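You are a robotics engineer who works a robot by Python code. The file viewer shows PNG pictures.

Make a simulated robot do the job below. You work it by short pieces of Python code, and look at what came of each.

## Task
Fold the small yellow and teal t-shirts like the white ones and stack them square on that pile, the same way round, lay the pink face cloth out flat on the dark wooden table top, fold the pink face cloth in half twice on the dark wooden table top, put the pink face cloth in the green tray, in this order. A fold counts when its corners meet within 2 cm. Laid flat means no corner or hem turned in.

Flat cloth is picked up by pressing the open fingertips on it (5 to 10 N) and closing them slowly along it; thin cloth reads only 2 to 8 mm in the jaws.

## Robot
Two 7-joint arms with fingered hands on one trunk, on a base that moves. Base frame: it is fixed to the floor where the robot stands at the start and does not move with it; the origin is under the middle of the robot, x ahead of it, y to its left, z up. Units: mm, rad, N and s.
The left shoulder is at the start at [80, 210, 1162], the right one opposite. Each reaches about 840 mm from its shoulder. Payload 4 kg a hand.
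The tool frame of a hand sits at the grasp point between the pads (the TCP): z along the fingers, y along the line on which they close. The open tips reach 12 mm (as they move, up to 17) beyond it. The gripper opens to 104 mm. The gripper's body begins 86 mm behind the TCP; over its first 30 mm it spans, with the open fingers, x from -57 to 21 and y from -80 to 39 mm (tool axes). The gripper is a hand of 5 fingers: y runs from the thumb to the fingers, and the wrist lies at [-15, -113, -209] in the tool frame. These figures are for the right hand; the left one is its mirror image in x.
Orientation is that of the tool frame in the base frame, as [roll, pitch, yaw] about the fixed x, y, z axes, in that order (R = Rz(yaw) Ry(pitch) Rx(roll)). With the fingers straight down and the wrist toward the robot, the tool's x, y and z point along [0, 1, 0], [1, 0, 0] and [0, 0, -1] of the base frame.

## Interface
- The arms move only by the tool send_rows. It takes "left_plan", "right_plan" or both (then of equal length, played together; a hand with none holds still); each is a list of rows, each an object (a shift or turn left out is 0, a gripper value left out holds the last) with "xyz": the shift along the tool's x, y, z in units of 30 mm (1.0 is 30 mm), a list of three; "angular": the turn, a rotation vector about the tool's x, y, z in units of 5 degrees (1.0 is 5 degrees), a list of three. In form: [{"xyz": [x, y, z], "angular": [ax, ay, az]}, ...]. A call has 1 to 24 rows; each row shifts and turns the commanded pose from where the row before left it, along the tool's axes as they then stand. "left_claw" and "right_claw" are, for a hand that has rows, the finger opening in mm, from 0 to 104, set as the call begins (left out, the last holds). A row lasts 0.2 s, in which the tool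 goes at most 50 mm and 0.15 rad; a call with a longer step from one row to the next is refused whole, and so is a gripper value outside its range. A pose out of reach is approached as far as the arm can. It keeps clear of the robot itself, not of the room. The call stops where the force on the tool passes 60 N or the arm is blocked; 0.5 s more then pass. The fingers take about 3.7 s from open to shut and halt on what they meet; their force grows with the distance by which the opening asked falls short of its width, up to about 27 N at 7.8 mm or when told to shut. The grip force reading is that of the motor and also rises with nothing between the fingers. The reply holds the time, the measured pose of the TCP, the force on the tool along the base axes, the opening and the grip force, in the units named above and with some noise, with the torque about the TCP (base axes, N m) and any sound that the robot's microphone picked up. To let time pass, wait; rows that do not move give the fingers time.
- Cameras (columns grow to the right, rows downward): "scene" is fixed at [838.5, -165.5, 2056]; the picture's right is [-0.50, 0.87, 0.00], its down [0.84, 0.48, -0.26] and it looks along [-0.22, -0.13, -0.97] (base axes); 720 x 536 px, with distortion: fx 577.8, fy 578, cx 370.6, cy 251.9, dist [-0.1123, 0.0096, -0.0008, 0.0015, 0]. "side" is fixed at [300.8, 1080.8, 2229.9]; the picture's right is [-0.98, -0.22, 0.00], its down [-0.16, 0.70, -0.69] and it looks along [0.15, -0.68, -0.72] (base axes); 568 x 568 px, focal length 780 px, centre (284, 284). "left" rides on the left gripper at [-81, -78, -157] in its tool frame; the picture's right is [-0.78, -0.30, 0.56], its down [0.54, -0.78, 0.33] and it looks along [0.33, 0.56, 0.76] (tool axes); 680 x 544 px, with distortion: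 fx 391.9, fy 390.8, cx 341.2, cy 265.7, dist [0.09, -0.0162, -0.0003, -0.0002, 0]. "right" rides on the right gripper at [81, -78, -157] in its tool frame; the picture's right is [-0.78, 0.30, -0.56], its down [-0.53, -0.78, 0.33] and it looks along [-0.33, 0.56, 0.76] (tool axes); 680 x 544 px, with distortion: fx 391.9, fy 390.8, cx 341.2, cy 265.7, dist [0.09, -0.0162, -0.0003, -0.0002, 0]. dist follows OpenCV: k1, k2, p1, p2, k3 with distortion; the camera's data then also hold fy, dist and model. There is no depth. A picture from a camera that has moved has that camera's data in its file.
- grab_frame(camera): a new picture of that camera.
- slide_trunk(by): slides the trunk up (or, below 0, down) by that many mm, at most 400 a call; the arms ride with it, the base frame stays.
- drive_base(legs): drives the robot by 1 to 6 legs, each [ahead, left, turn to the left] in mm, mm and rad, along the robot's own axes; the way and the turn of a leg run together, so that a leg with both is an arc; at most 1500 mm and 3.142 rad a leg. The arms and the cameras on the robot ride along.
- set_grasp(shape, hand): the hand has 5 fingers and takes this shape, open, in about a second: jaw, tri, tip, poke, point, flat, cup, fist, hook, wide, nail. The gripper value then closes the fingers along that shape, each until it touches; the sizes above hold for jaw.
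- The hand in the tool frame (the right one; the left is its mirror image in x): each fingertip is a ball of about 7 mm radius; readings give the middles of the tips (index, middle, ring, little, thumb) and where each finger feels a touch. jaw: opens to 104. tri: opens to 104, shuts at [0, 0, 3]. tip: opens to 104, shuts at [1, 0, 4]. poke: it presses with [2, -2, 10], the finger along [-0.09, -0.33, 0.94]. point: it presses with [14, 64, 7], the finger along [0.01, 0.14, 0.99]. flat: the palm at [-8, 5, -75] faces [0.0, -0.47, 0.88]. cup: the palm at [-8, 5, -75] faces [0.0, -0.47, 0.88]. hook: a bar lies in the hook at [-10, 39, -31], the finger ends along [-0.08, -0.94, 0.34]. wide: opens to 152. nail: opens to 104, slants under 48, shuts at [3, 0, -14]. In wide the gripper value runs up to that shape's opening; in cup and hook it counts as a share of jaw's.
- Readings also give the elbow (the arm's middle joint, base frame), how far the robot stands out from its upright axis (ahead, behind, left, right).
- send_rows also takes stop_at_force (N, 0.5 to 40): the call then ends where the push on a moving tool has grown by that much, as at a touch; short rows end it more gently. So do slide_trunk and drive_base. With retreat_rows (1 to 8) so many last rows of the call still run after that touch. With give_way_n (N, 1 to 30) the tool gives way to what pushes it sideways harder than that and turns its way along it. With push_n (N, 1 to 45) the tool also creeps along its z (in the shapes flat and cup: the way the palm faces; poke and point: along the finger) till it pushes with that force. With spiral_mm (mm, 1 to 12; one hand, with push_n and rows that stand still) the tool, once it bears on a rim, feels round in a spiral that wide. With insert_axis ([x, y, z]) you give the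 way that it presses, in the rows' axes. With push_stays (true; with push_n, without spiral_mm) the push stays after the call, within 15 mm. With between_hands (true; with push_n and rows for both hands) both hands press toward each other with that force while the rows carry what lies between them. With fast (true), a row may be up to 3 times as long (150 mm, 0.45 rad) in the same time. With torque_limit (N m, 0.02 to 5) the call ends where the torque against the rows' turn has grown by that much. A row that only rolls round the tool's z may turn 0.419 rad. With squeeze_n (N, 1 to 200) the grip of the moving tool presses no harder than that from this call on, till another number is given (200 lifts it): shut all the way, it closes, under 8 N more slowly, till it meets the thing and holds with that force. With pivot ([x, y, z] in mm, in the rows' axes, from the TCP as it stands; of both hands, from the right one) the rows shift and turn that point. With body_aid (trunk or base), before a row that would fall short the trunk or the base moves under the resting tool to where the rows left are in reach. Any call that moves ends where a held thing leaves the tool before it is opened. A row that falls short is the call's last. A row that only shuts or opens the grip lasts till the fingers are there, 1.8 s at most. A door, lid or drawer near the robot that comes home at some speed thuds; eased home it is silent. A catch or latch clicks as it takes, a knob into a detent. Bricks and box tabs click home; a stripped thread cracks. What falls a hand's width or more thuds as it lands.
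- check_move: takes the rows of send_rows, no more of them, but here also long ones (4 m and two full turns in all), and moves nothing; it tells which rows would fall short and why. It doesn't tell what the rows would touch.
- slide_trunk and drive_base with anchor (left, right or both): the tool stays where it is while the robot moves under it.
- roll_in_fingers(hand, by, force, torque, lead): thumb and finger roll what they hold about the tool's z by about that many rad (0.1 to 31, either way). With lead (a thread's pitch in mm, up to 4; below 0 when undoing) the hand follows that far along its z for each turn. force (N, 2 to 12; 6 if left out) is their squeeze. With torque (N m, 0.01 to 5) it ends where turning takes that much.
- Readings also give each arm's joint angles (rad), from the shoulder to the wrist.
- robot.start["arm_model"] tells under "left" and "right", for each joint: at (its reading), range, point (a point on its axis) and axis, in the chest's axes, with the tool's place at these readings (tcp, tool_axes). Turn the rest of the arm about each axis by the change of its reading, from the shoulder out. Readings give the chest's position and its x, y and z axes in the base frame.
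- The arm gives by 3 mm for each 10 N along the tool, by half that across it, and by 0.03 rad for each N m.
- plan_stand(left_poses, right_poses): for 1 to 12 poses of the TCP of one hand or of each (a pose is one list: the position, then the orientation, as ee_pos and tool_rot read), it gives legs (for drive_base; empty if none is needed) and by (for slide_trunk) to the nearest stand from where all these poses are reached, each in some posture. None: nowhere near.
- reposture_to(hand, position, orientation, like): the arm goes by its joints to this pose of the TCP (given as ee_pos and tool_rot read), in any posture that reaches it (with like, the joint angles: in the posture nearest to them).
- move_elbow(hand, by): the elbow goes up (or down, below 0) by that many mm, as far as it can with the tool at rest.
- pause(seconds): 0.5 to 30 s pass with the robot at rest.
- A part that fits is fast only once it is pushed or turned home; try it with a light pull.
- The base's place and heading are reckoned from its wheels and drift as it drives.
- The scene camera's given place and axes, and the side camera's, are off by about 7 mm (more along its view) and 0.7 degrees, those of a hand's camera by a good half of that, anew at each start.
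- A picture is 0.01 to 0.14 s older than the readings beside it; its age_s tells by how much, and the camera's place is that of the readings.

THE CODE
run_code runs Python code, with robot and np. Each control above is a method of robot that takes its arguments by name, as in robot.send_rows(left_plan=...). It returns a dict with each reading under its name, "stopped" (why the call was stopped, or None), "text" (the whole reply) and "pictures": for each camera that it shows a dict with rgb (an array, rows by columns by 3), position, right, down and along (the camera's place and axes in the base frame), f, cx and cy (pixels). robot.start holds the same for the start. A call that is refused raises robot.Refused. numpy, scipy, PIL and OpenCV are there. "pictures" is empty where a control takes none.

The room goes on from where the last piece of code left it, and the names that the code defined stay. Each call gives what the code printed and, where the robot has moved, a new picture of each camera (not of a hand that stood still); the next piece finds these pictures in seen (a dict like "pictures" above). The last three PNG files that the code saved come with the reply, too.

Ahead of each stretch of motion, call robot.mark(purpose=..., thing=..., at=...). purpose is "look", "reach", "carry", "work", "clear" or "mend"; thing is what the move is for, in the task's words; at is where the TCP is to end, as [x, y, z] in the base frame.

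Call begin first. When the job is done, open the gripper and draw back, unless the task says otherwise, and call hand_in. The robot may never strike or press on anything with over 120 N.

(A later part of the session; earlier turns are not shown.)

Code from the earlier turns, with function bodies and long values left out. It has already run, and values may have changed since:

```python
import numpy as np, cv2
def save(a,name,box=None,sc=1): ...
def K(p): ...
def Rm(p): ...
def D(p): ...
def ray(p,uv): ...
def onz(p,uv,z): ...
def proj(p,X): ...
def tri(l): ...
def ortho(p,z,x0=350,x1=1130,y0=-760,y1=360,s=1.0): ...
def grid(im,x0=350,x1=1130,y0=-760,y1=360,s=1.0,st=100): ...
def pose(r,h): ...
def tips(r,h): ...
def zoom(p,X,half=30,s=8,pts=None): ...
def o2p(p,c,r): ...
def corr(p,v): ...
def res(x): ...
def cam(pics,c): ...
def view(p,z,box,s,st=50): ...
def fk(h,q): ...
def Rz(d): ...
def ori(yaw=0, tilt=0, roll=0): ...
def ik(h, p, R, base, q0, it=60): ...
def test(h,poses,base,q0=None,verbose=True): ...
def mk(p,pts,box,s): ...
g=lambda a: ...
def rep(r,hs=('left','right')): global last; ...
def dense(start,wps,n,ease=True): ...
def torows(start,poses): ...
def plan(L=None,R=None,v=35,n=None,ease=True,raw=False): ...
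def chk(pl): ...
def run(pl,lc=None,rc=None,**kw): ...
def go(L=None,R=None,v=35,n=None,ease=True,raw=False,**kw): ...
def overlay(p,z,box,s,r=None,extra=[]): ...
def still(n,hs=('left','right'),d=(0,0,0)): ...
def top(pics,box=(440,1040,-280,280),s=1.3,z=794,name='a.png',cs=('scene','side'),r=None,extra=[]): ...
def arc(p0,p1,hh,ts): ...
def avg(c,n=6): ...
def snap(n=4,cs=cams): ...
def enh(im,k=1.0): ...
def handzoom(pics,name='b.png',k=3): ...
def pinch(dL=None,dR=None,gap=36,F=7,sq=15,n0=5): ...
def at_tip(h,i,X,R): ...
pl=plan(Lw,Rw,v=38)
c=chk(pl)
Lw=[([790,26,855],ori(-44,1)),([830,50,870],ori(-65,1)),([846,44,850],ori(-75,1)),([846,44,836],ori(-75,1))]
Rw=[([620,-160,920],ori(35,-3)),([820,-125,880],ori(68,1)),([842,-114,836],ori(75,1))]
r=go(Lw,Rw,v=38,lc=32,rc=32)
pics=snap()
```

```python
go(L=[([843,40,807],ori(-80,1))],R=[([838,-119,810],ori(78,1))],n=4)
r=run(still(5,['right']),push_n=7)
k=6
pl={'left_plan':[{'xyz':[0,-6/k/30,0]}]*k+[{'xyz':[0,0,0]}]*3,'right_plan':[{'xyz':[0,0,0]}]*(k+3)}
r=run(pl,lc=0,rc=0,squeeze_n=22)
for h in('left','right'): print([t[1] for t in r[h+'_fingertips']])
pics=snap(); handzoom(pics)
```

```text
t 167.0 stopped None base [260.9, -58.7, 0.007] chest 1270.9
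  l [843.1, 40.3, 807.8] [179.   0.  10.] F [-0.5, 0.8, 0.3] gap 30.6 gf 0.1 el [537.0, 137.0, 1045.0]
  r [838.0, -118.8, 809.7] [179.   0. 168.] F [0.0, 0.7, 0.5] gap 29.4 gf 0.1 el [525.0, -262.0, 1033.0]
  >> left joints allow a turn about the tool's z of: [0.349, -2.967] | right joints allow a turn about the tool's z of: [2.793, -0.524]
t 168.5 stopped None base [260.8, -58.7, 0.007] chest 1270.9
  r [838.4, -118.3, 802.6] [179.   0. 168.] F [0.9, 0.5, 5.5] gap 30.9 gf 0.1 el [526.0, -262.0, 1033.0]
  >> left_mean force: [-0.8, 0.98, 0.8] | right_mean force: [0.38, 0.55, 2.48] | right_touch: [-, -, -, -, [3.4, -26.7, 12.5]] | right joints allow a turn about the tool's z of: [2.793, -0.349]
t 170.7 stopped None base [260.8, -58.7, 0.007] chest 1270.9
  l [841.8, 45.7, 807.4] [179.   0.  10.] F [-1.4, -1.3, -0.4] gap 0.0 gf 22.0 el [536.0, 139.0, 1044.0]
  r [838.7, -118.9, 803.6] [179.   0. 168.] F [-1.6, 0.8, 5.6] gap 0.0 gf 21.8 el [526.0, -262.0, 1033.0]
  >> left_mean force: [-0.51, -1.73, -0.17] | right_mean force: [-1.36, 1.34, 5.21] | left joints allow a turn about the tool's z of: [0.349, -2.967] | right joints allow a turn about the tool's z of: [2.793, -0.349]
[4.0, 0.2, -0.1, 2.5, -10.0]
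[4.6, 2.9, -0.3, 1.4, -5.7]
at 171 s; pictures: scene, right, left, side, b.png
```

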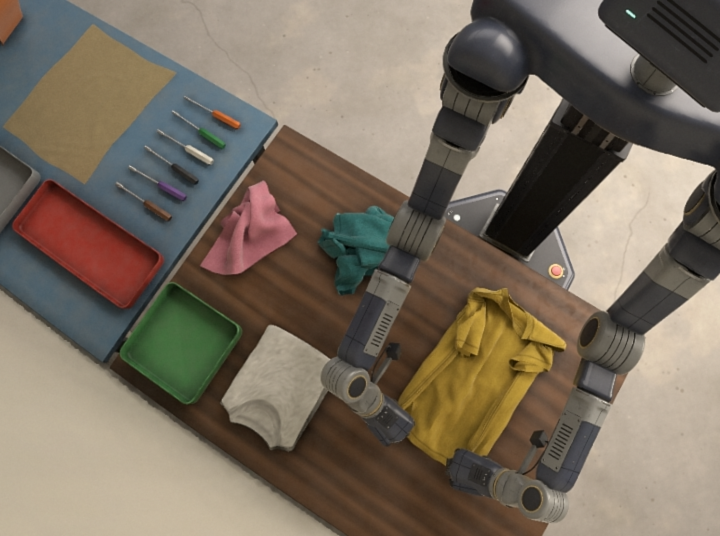

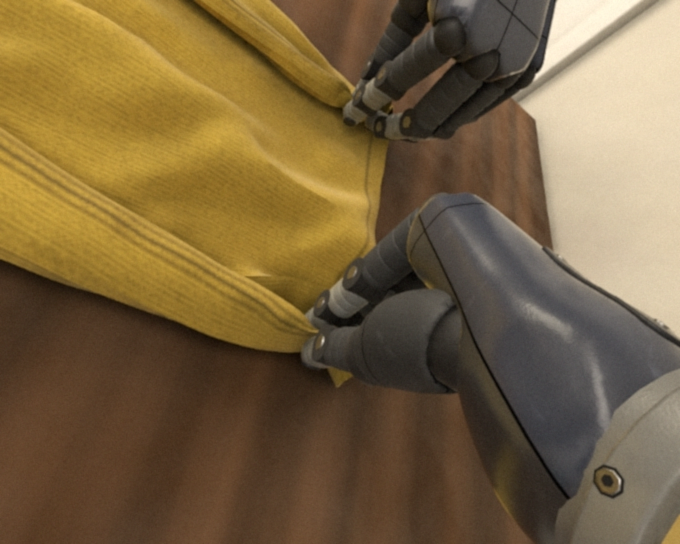

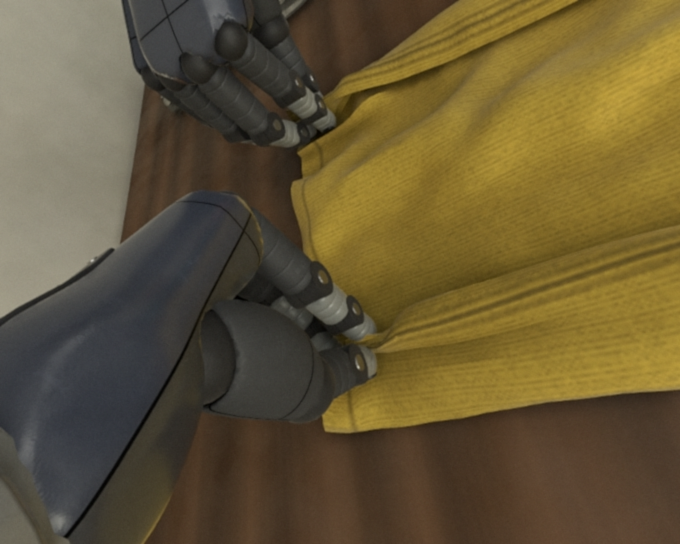

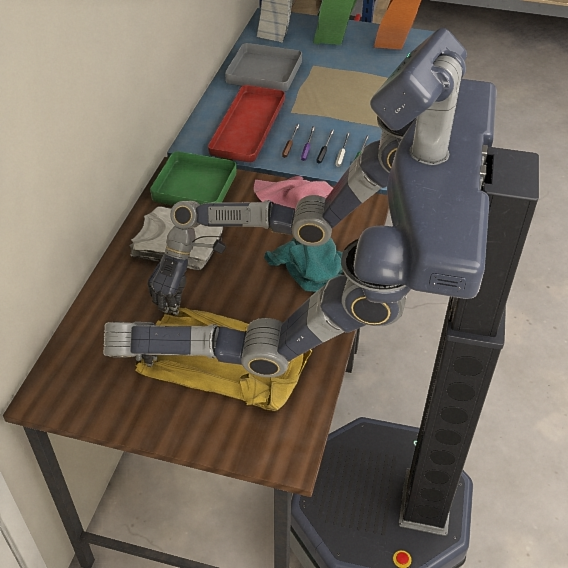

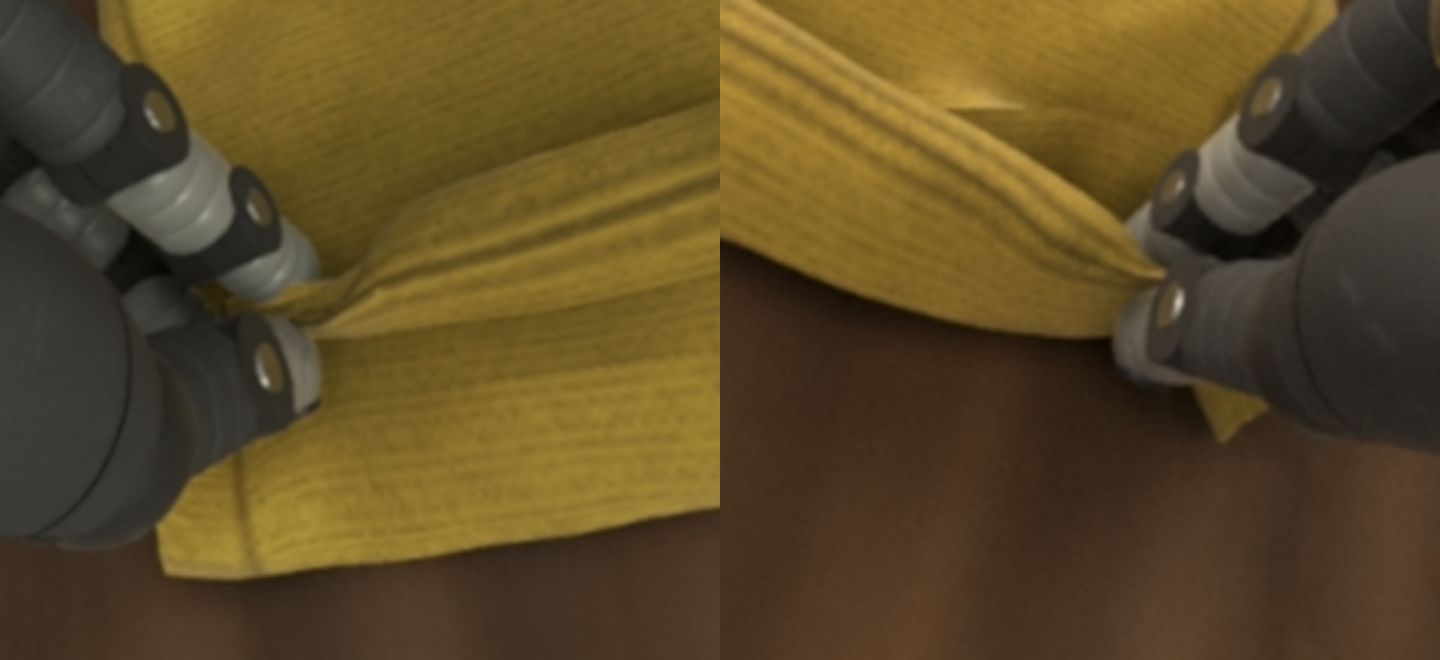

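```python
def sym(prof,yc=0): 
    return [([x,yc+w,z],ori(-yw,t)) for x,w,z,yw,t in prof],[([x,yc-w,z],ori(yw,t)) for x,w,z,yw,t in prof]
Lw0=[([835,75,860],ori(-78,3)),([780,110,980],ori(-65,12))]; Rw0=[([832,-130,860],ori(76,3)),([780,-150,980],ori(65,12))]
for yw,t in[(50,30),(60,40),(40,40)]:
    a,b=sym([(660,140,1150,yw,t*.8),(590,143,1265,yw,t)],0)
    c=robot.check_move(**plan(Lw0+a,Rw0+b,n=24)); print(yw,t,c['text'][:250])
```

```text
50 30 every row is in reach
left fingertips at the last pose, as now bent (base frame): [[587.0, 136.0, 1262.0], [599.0, 151.0, 1261.0], [610.0, 162.0, 1263.0], [618.0, 174.0, 1275.0], [584.0, 149.0, 1255.0]]
right fingertips at the last pose, as now bent 
60 40 every row is in reach
left fingertips at the last pose, as now bent (base frame): [[586.0, 136.0, 1263.0], [601.0, 149.0, 1261.0], [613.0, 158.0, 1263.0], [622.0, 170.0, 1274.0], [586.0, 148.0, 1254.0]]
right fingertips at the last pose, as now bent 
40 40 right hand would fall short: row 19, 20, 21, 22, 23, 24 (row 19: the arm would meet the robot's body; short by 11.0 mm and 0.017 rad; the last pose is in reach with the trunk moved by -50.0 mm; with body_aid the robot looks for a place from which the
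at 171 s; pictures: scene, side
```

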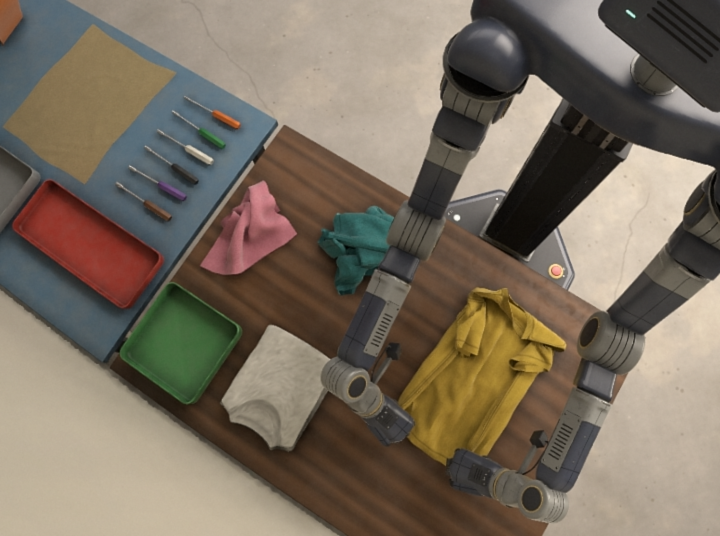

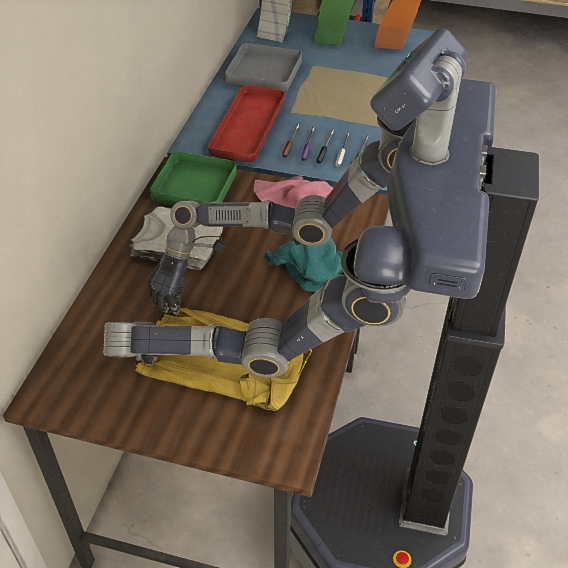

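```python
robot.mark(purpose='mend',thing='yellow t-shirt, hang it by the hem',at=[590,143,1265])
a,b=sym([(660,140,1150,58,26),(585,143,1268,58,34)],0)
r=go(Lw0+a,Rw0+b,v=36)
pics=snap(); save(enh(pics['side']['rgb']),'a.png',(150,170,370,420),4); save(enh(pics['scene']['rgb']),'b.png',(400,200,700,440),3.5)
```

```text
t 175.2 stopped None base [260.8, -58.7, 0.007] chest 1271.0
  l [583.0, 143.3, 1266.6] [146.   0.  32.] F [-0.4, 0.2, -3.0] gap 0.0 gf 21.8 el [438.0, 363.0, 1082.0]
  r [586.2, -139.5, 1266.8] [147.  -0. 148.] F [-0.8, 3.0, -1.4] gap 0.0 gf 22.1 el [545.0, -403.0, 1095.0]
  >> left joints allow a turn about the tool's z of: [1.92, -1.047] | right joints allow a turn about the tool's z of: [0.698, -2.443]
at 177 s; pictures: scene, right, left, side, a.png, b.png
```

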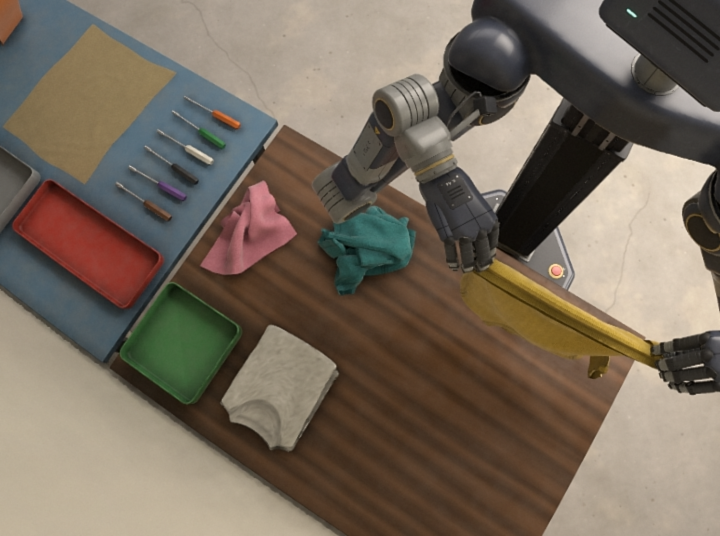

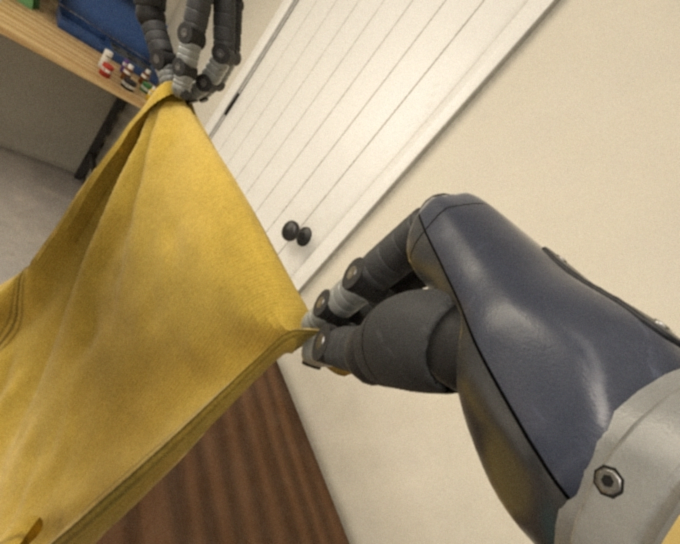

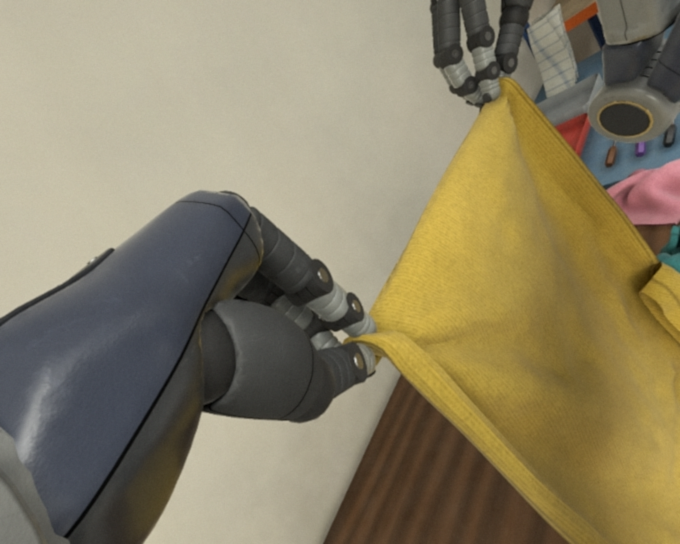

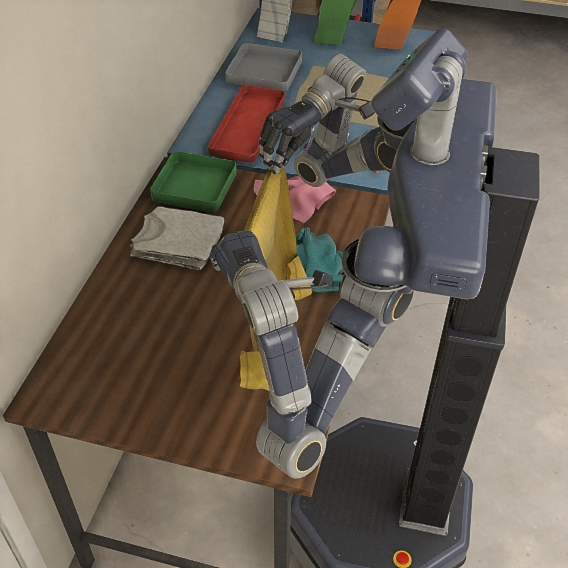

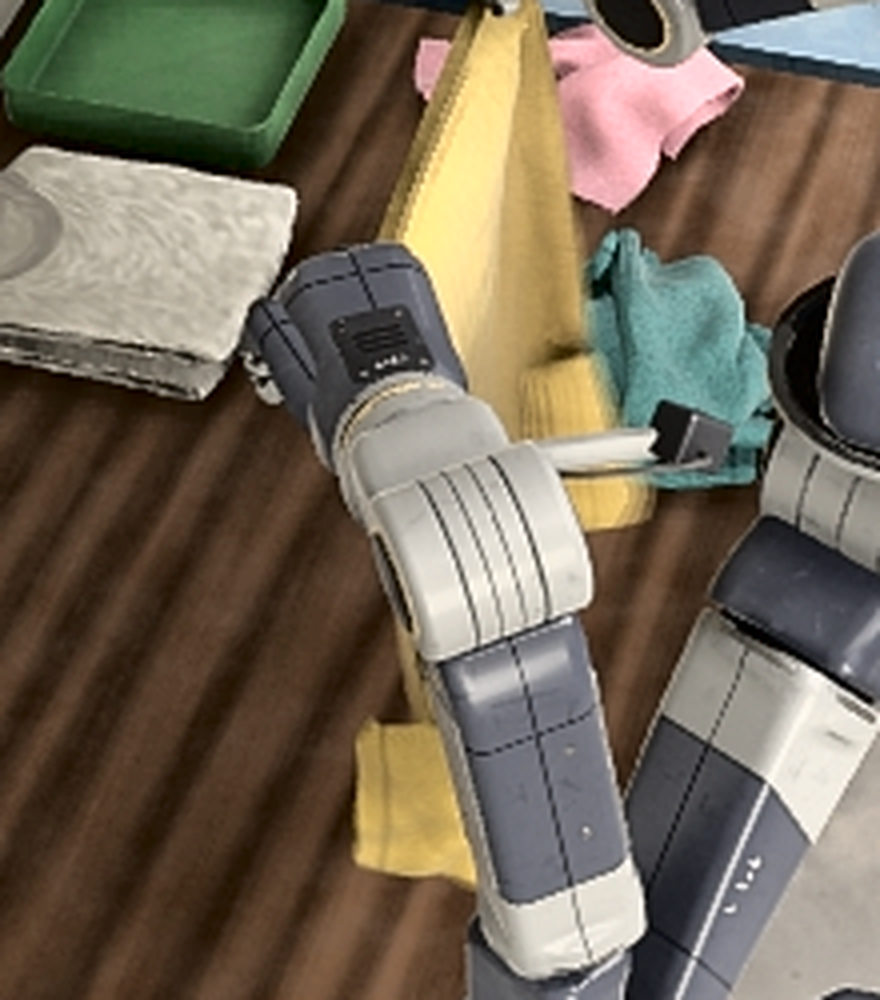

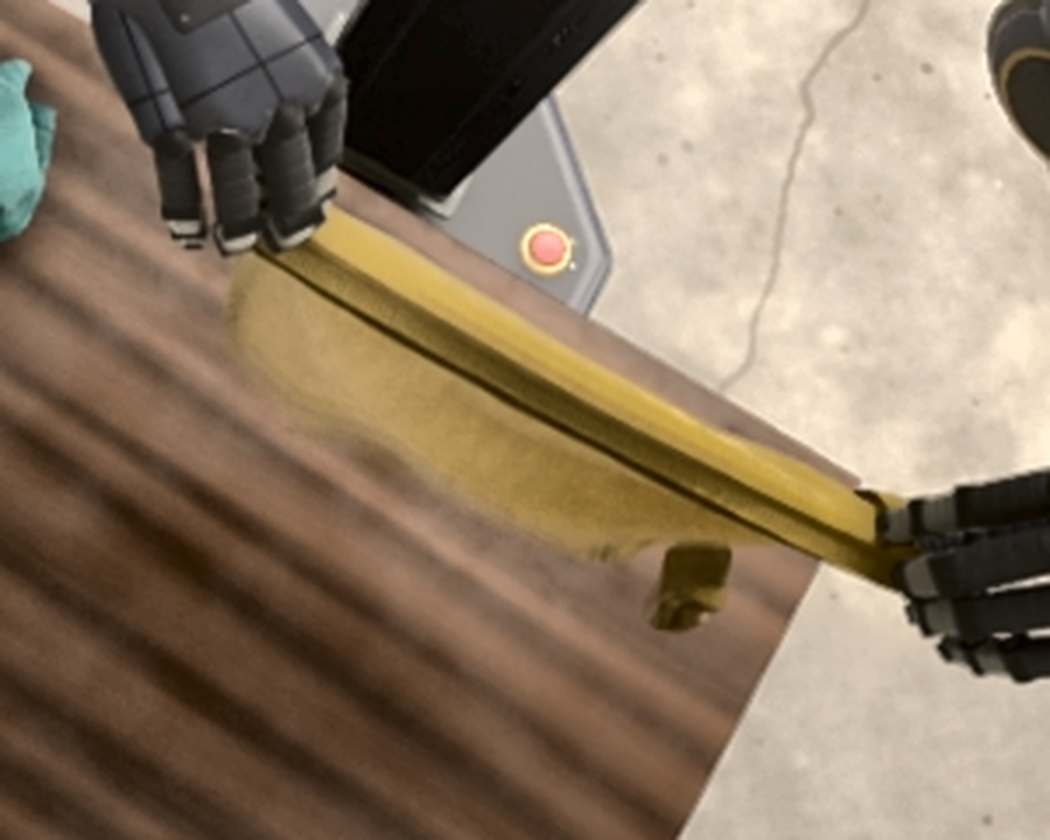

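```python
rep(robot.pause(seconds=1.5))
pics=snap(1); save(enh(pics['side']['rgb']),'a.png',(200,230,340,410),5); save(enh(pics['scene']['rgb']),'b.png',(430,230,680,410),4)
```

```text
t 178.6 stopped None base [260.9, -58.7, 0.007] chest 1271.0
  l [583.3, 144.0, 1266.9] [146.   0.  32.] F [-0.5, -0.2, -1.7] gap 0.0 gf 21.8 el [438.0, 363.0, 1083.0]
  r [586.7, -139.4, 1266.6] [147.  -0. 148.] F [-1.0, 3.1, 0.4] gap 0.0 gf 22.3 el [545.0, -403.0, 1094.0]
  >> left_mean force: [-0.58, -0.09, -1.7] | right_mean force: [-0.72, 2.95, 0.17]
at 179 s; pictures: scene, side, a.png, b.png
```

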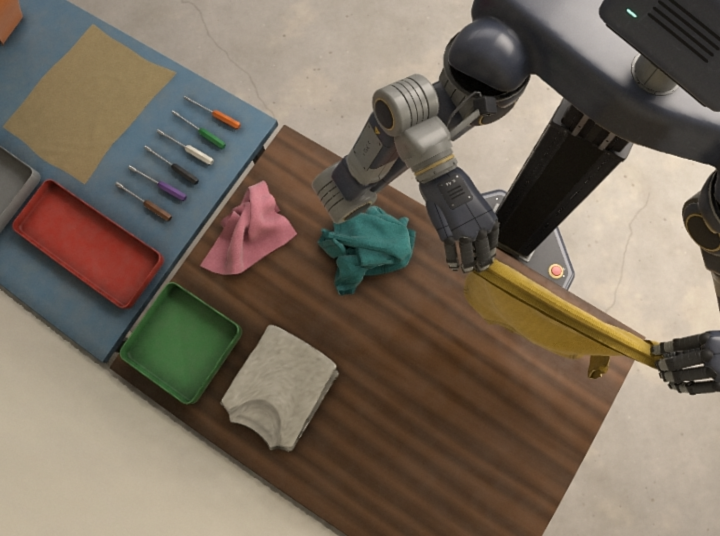

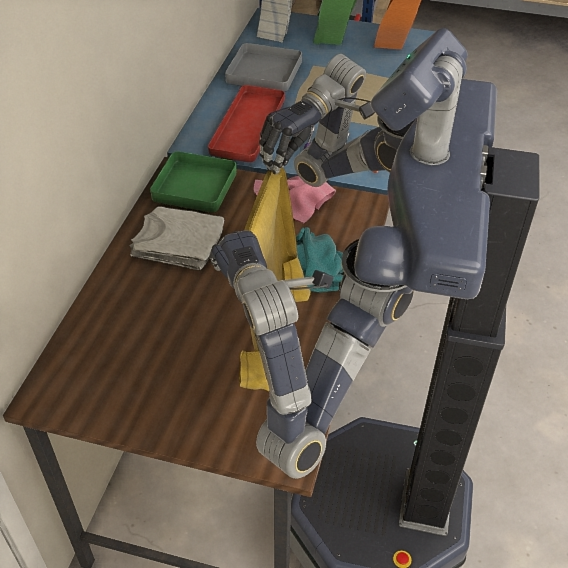

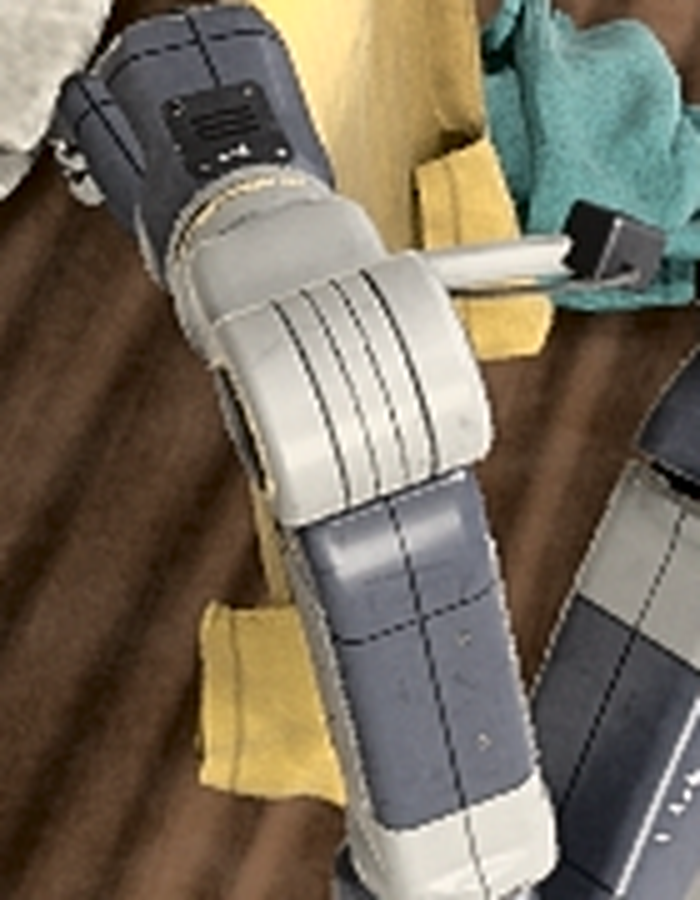

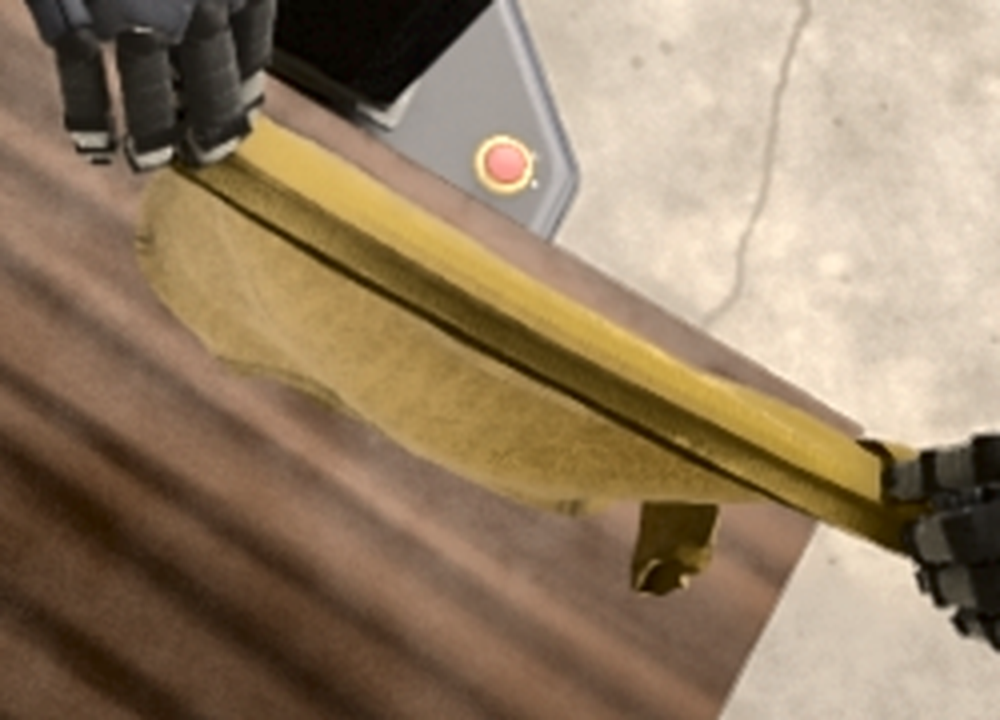

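```python
robot.mark(purpose='mend',thing='yellow t-shirt, lay it face down',at=[965,120,815])
prof=[(545,40,1262,60,34),(548,42,1225,60,34),(640,25,1140,58,28),(740,-12,1045,56,20)]
Lw=[([x,yc+143,z],ori(-yw,t)) for x,yc,z,yw,t in prof]; Rw=[([x,yc-140,z],ori(yw,t)) for x,yc,z,yw,t in prof]
pl=plan(Lw,Rw,v=30); c=chk(pl)
if 'every row' in c['text']:
    r=run(pl)
    pics=snap(1); top(pics,(440,1040,-280,280),1.3,z=798,r=r)
```

```text
check 18 rows: right hand would fall short: row 5, 6 (row 5: the arm would meet the robot's body; short by 17.0 mm and 0.0 rad; another posture of the arm reaches the last pose; with body_aid the robot looks for a place from which the rows are in reach)
left fingertips at the last pose, as now bent (base frame): [[739.0, 121.0, 1043.0], [753.0, 136.0, 1042.0], [765.0, 145.0, 1046.0], [775.0, 155.0, 1058.0], [738.0, 137.0, 1040.0]]
right fingertips at the last pose, as now bent (base frame): [[739.0, -144.0, 1043.0], [752.0, -155.0, 1042.0], [763.0, -169.0, 1046.0], [773.0, -179.0, 1057.0], [738.0, -156.0, 10
at 179 s; pictures: scene, side
```

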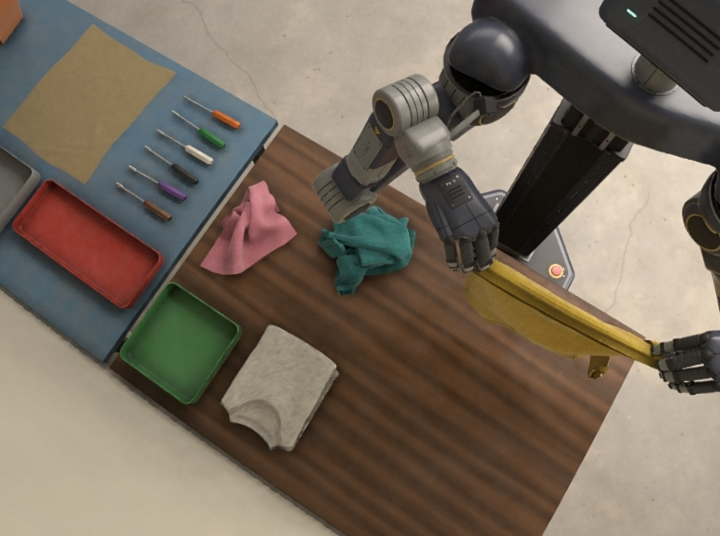

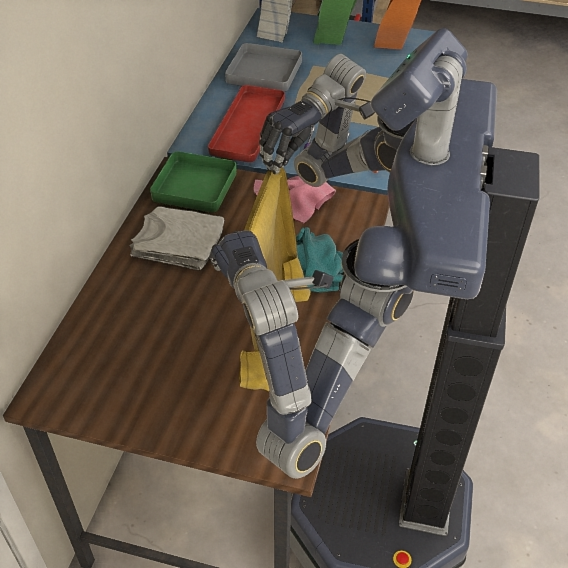

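```python
for x0,yw in[(550,72),(560,70),(570,68)]:
    prof=[(x0,38,1258,yw,30),(x0+4,40,1225,yw,30),(x0+90,24,1142,66,26),(x0+190,-12,1048,58,20)]
    Lw=[([x,yc+143,z],ori(-y_,t)) for x,yc,z,y_,t in prof]; Rw=[([x,yc-140,z],ori(y_,t)) for x,yc,z,y_,t in prof]
    pl=plan(Lw,Rw,v=30); c=robot.check_move(**pl); print(x0,c['text'][:150])
    if 'every row' in c['text']:
        r=run(pl)
        pics=snap(1); top(pics,(440,1040,-280,280),1.3,z=798,r=r); break
```

```text
550 every row is in reach
left fingertips at the last pose, as now bent (base frame): [[739.0, 121.0, 1046.0], [753.0, 136.0, 1045.0], [765.0, 145.0, 1049
t 182.7 stopped None base [260.9, -58.7, 0.007] chest 1271.1
  l [741.8, 129.4, 1049.0] [160.  -0.  32.] F [-1.6, -1.2, -1.2] gap 0.0 gf 21.8 el [410.0, 329.0, 1039.0]
  r [740.5, -152.4, 1048.3] [160.   0. 148.] F [-0.6, 3.2, -0.5] gap 0.0 gf 22.1 el [441.0, -347.0, 999.0]
  >> left joints allow a turn about the tool's z of: [2.618, -1.92] | right joints allow a turn about the tool's z of: [1.745, -2.967]
at 183 s; pictures: scene, right, left, side, a.png
```

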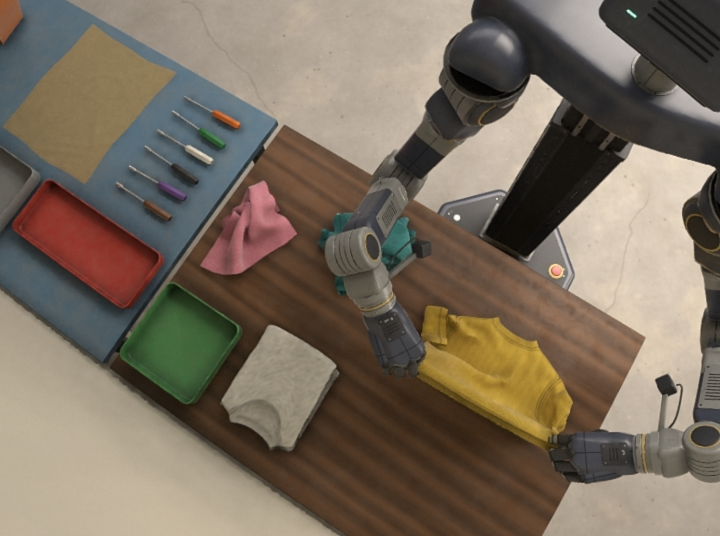

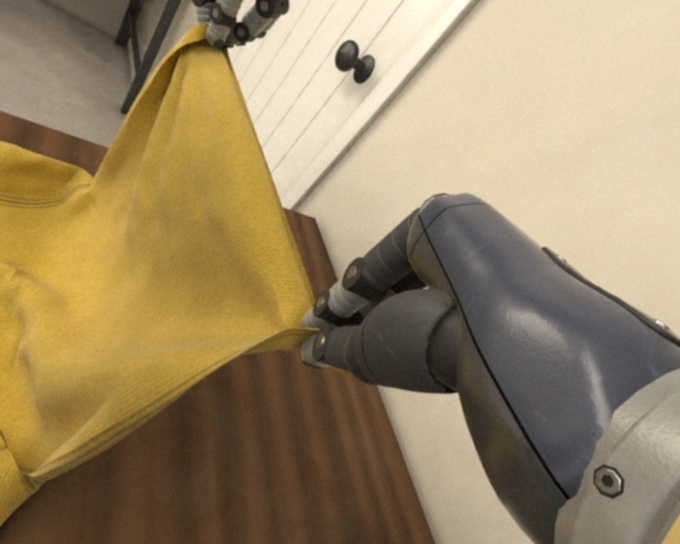

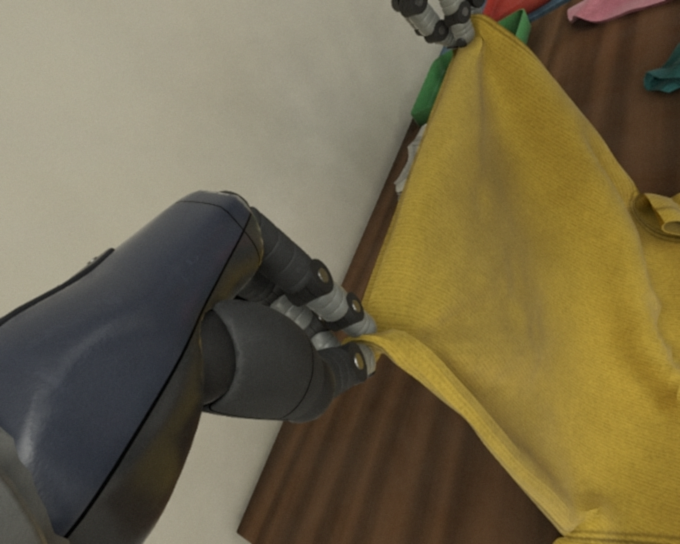

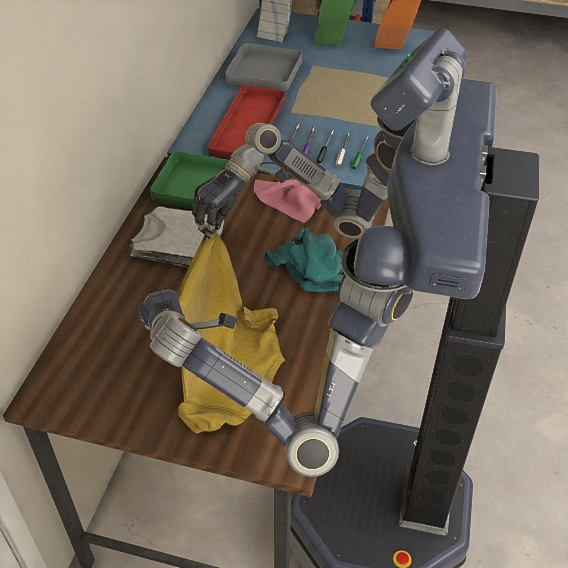

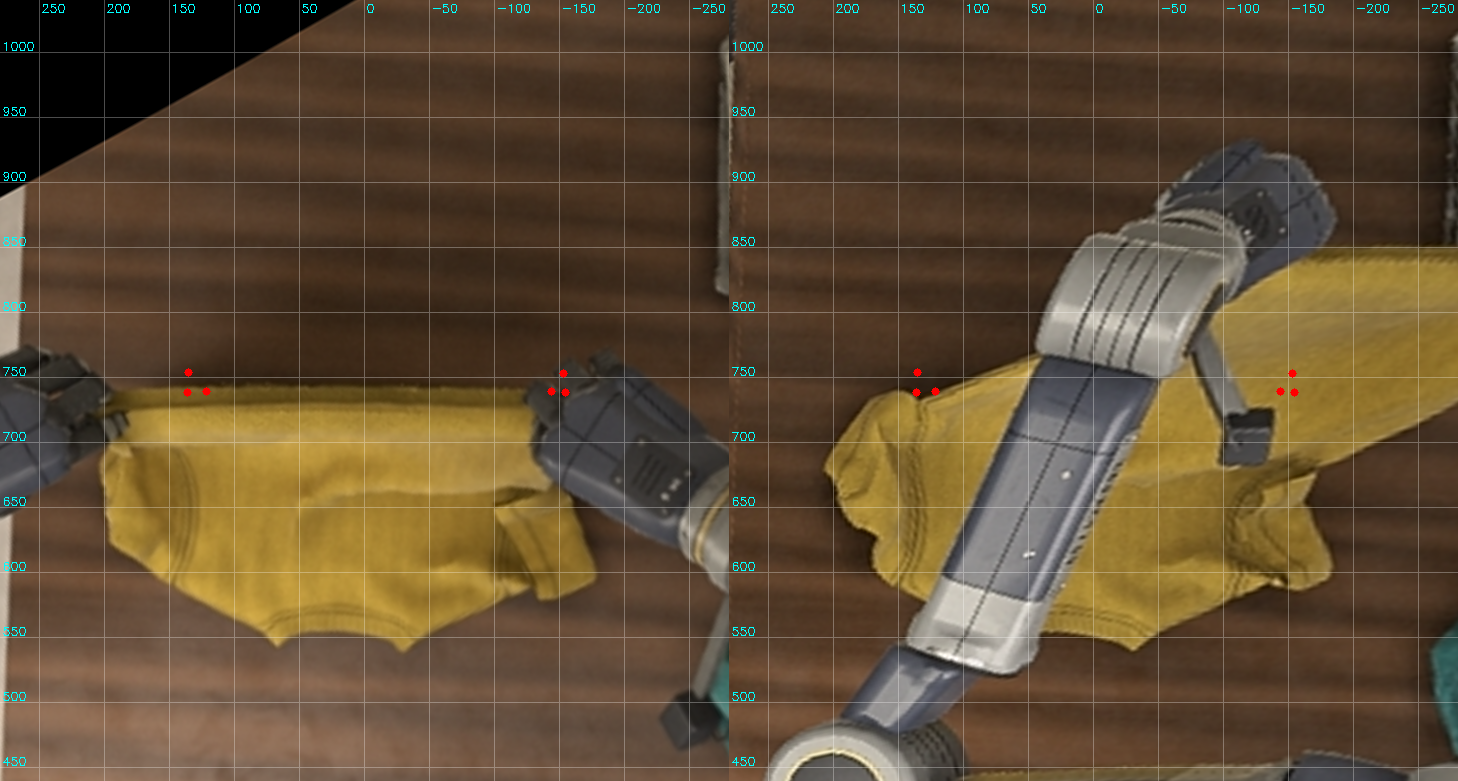

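```python
rep(robot.drive_base(legs=[[75,-25,0]],anchor='both'))
prof=[(840,0,960,62,12),(920,8,880,68,5),(968,10,815,75,1)]
Lw=[([x,yc+143,z],ori(-y_,t)) for x,yc,z,y_,t in prof]; Rw=[([x,yc-141,z],ori(y_,t)) for x,yc,z,y_,t in prof]
pl=plan(Lw,Rw,v=30); c=chk(pl)
if 'every row' in c['text']:
    r=run(pl)
    pics=snap(); top(pics,(480,1080,-260,280),1.4,z=798,r=r)
```

```text
t 185.8 stopped None base [338.0, -82.8, -0.002] chest 1270.7
  l [742.1, 130.9, 1049.1] [160.  -0.  32.] F [-0.7, -1.8, -0.6] gap 0.0 gf 21.8 el [427.0, 281.0, 1013.0]
  r [740.6, -151.4, 1048.9] [160.   0. 148.] F [1.1, 2.6, -0.8] gap 0.0 gf 21.6 el [464.0, -340.0, 977.0]
check 15 rows: left hand would fall short: row 15 (row 15: joint 4 at its end (1 is at the shoulder); short by 8.0 mm and 0.017 rad; the last pose is in reach with the trunk moved by -50.0 mm; with body_aid the robot looks for a place from which the rows are in reach)
left fingertips at the last pose, as now bent (base frame): [[962.0, 147.0, 810.0], [981.0, 156.0, 811.0], [995.0, 160.0, 815.0], [1009.0, 162.0, 827.0], [966.0, 162.0, 812.0]]
right fingertips at the last pose, as now bent (base frame): [[964.0, -125.0, 810.0], [980.0, -130.0, 810.0], [995.0, -138.0, 815.0], [1009.0, -141.0, 827.0], [967.0, -1
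at 186 s; pictures: scene, side
```

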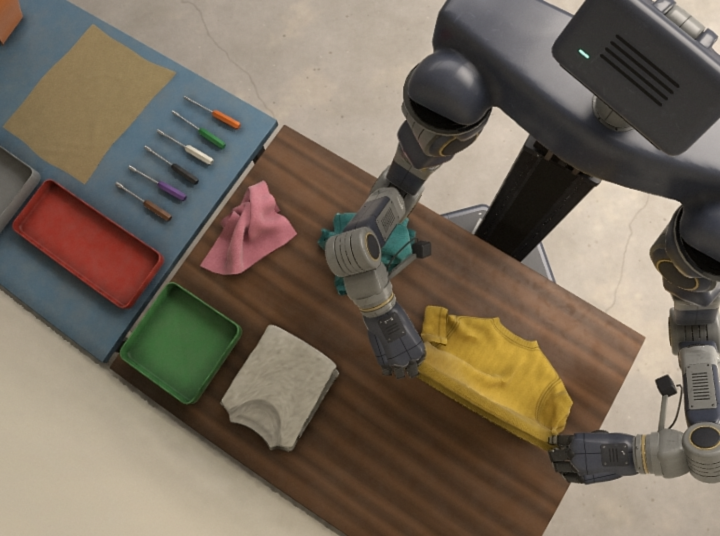

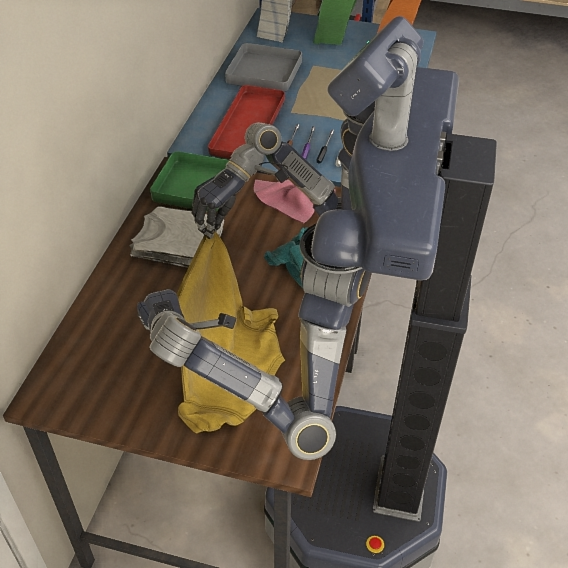

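```python
prof=[(840,0,960,58,12),(918,8,880,60,6),(964,10,815,62,3)]
Lw=[([x,yc+143,z],ori(-y_,t)) for x,yc,z,y_,t in prof]; Rw=[([x,yc-141,z],ori(y_,t)) for x,yc,z,y_,t in prof]
pl=plan(Lw,Rw,v=30); c=chk(pl)
if 'every row' in c['text']:
    r=run(pl)
    pics=snap(); top(pics,(480,1080,-260,280),1.4,z=798,r=r)
```

```text
check 14 rows: every row is in reach
left fingertips at the last pose, as now bent (base frame): [[960.0, 146.0, 810.0], [975.0, 159.0, 811.0], [989.0, 166.0, 815.0], [1001.0, 171.0, 827.0], [960.0, 161.0, 812.0]]
right fingertips at the last pose, as now bent (base frame): [[961.0, -124.0, 810.0], [976.0, -133.0, 810.0], [989.0, -145.0, 815.0], [1001.0, -151.0, 827.0], [961.0, -137.0, 810.0]]
t 189.1 stopped None base [338.0, -82.8, -0.002] chest 1270.7
  l [964.9, 152.7, 814.9] [177.  -0.  28.] F [-0.8, -1.3, -0.3] gap 0.0 gf 22.2 el [625.0, 247.0, 1093.0]
  r [964.2, -130.5, 814.7] [177.   0. 152.] F [1.1, 3.3, 0.8] gap 0.0 gf 21.5 el [627.0, -325.0, 1058.0]
  >> left joints allow a turn about the tool's z of: [0.175, -2.793] | right joints allow a turn about the tool's z of: [2.269, -0.349]
at 189 s; pictures: scene, right, left, side, a.png
```

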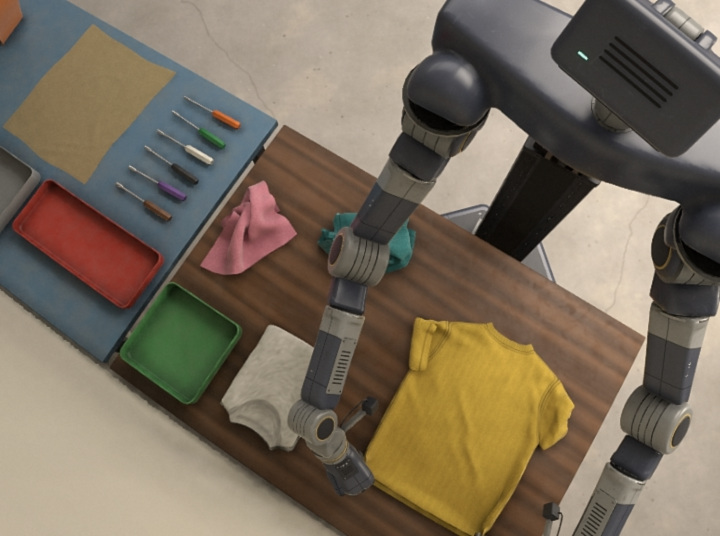

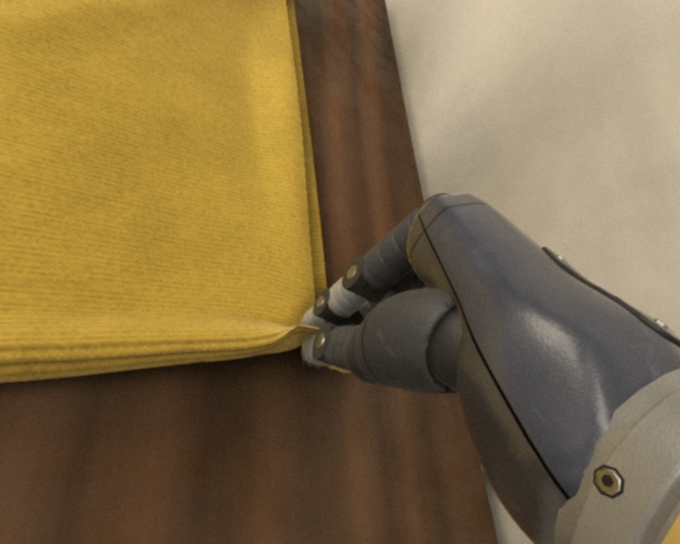

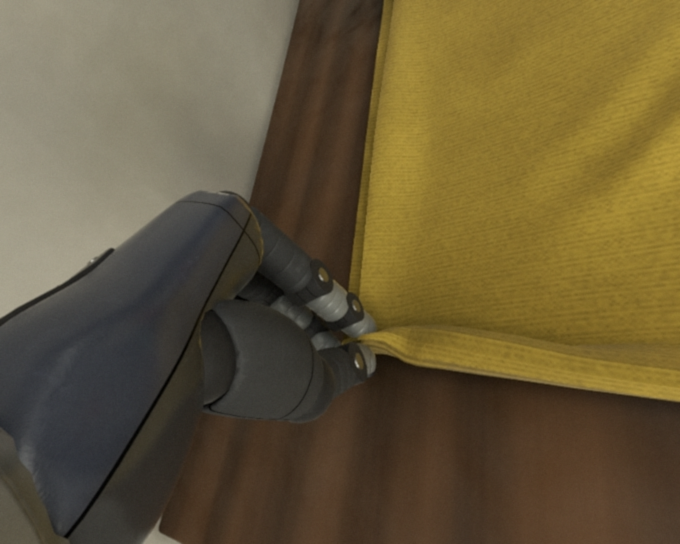

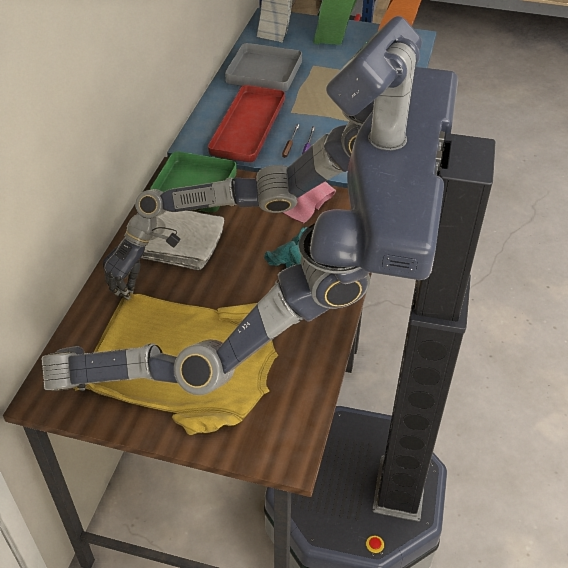

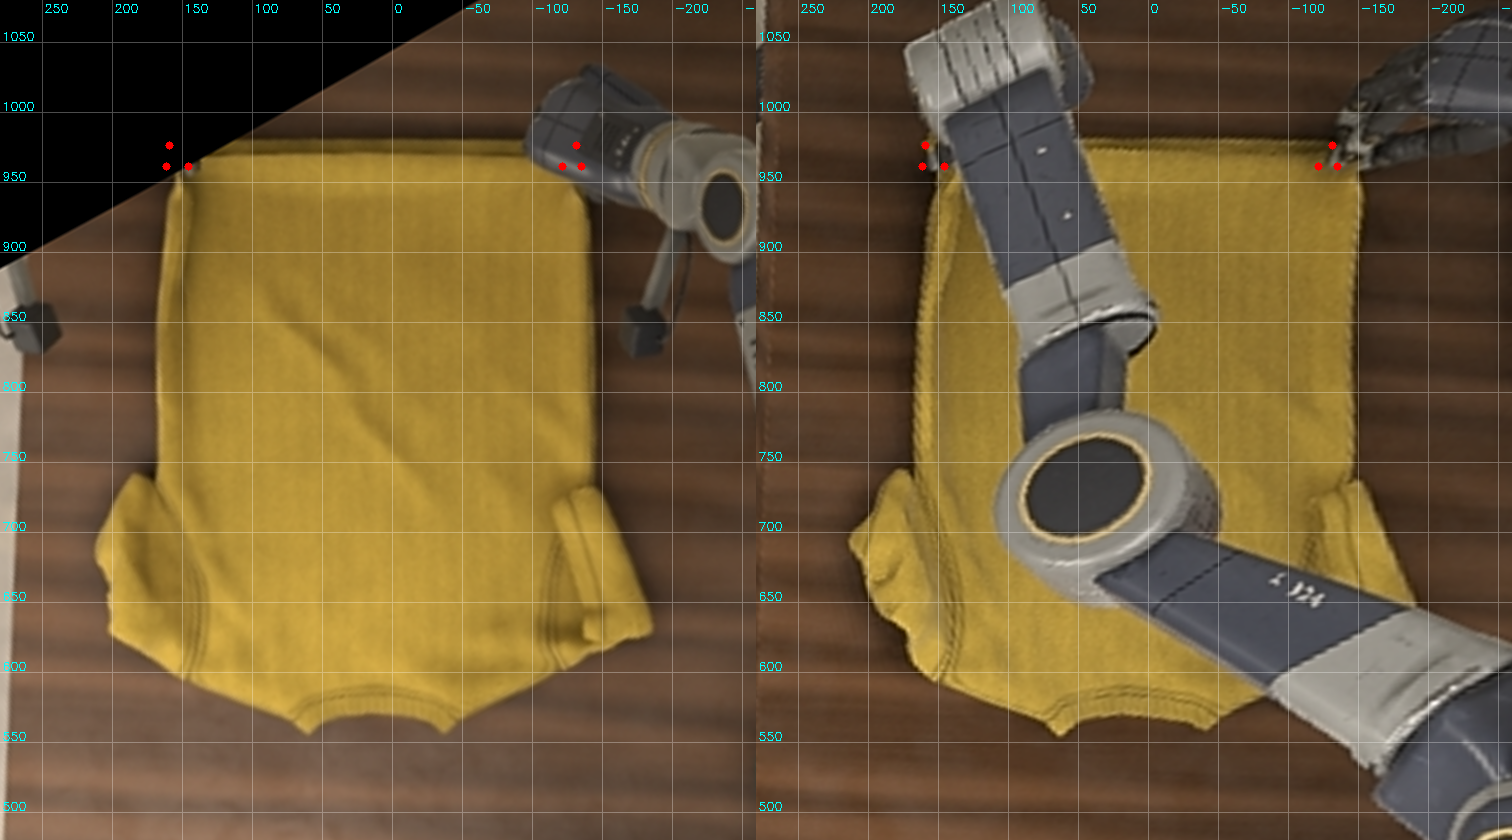

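```python
robot.mark(purpose='work',thing='yellow t-shirt, fold the sides in at the hem',at=[962,57,813])
ts=np.linspace(0,1,11)[1:]
La=[(p,ori(-62,3-15*t)) for p,t in zip(arc([964.9,152.7,815],[966,57,813],26,ts),ts)]
pl=plan(L=La,raw=True); c=chk(pl)
if 'every row' in c['text']:
    r=run(pl)
    pics=snap(); top(pics,(700,1060,-200,220),1.3,z=798,r=r,cs=('scene','side','right'))
```

```text
check 10 rows: every row is in reach
left fingertips at the last pose, as now bent (base frame): [[960.0, 51.0, 807.0], [976.0, 64.0, 809.0], [990.0, 70.0, 813.0], [1004.0, 73.0, 824.0], [961.0, 66.0, 812.0]]
t 192.3 stopped None base [338.0, -82.8, -0.002] chest 1271.2
  l [965.4, 57.3, 812.8] [-168.    0.   28.] F [-0.7, -0.3, 1.3] gap 0.0 gf 22.0 el [660.0, 196.0, 1111.0]
  >> left joints allow a turn about the tool's z of: [0.175, -2.094]
at 192 s; pictures: scene, left, side, a.png
```

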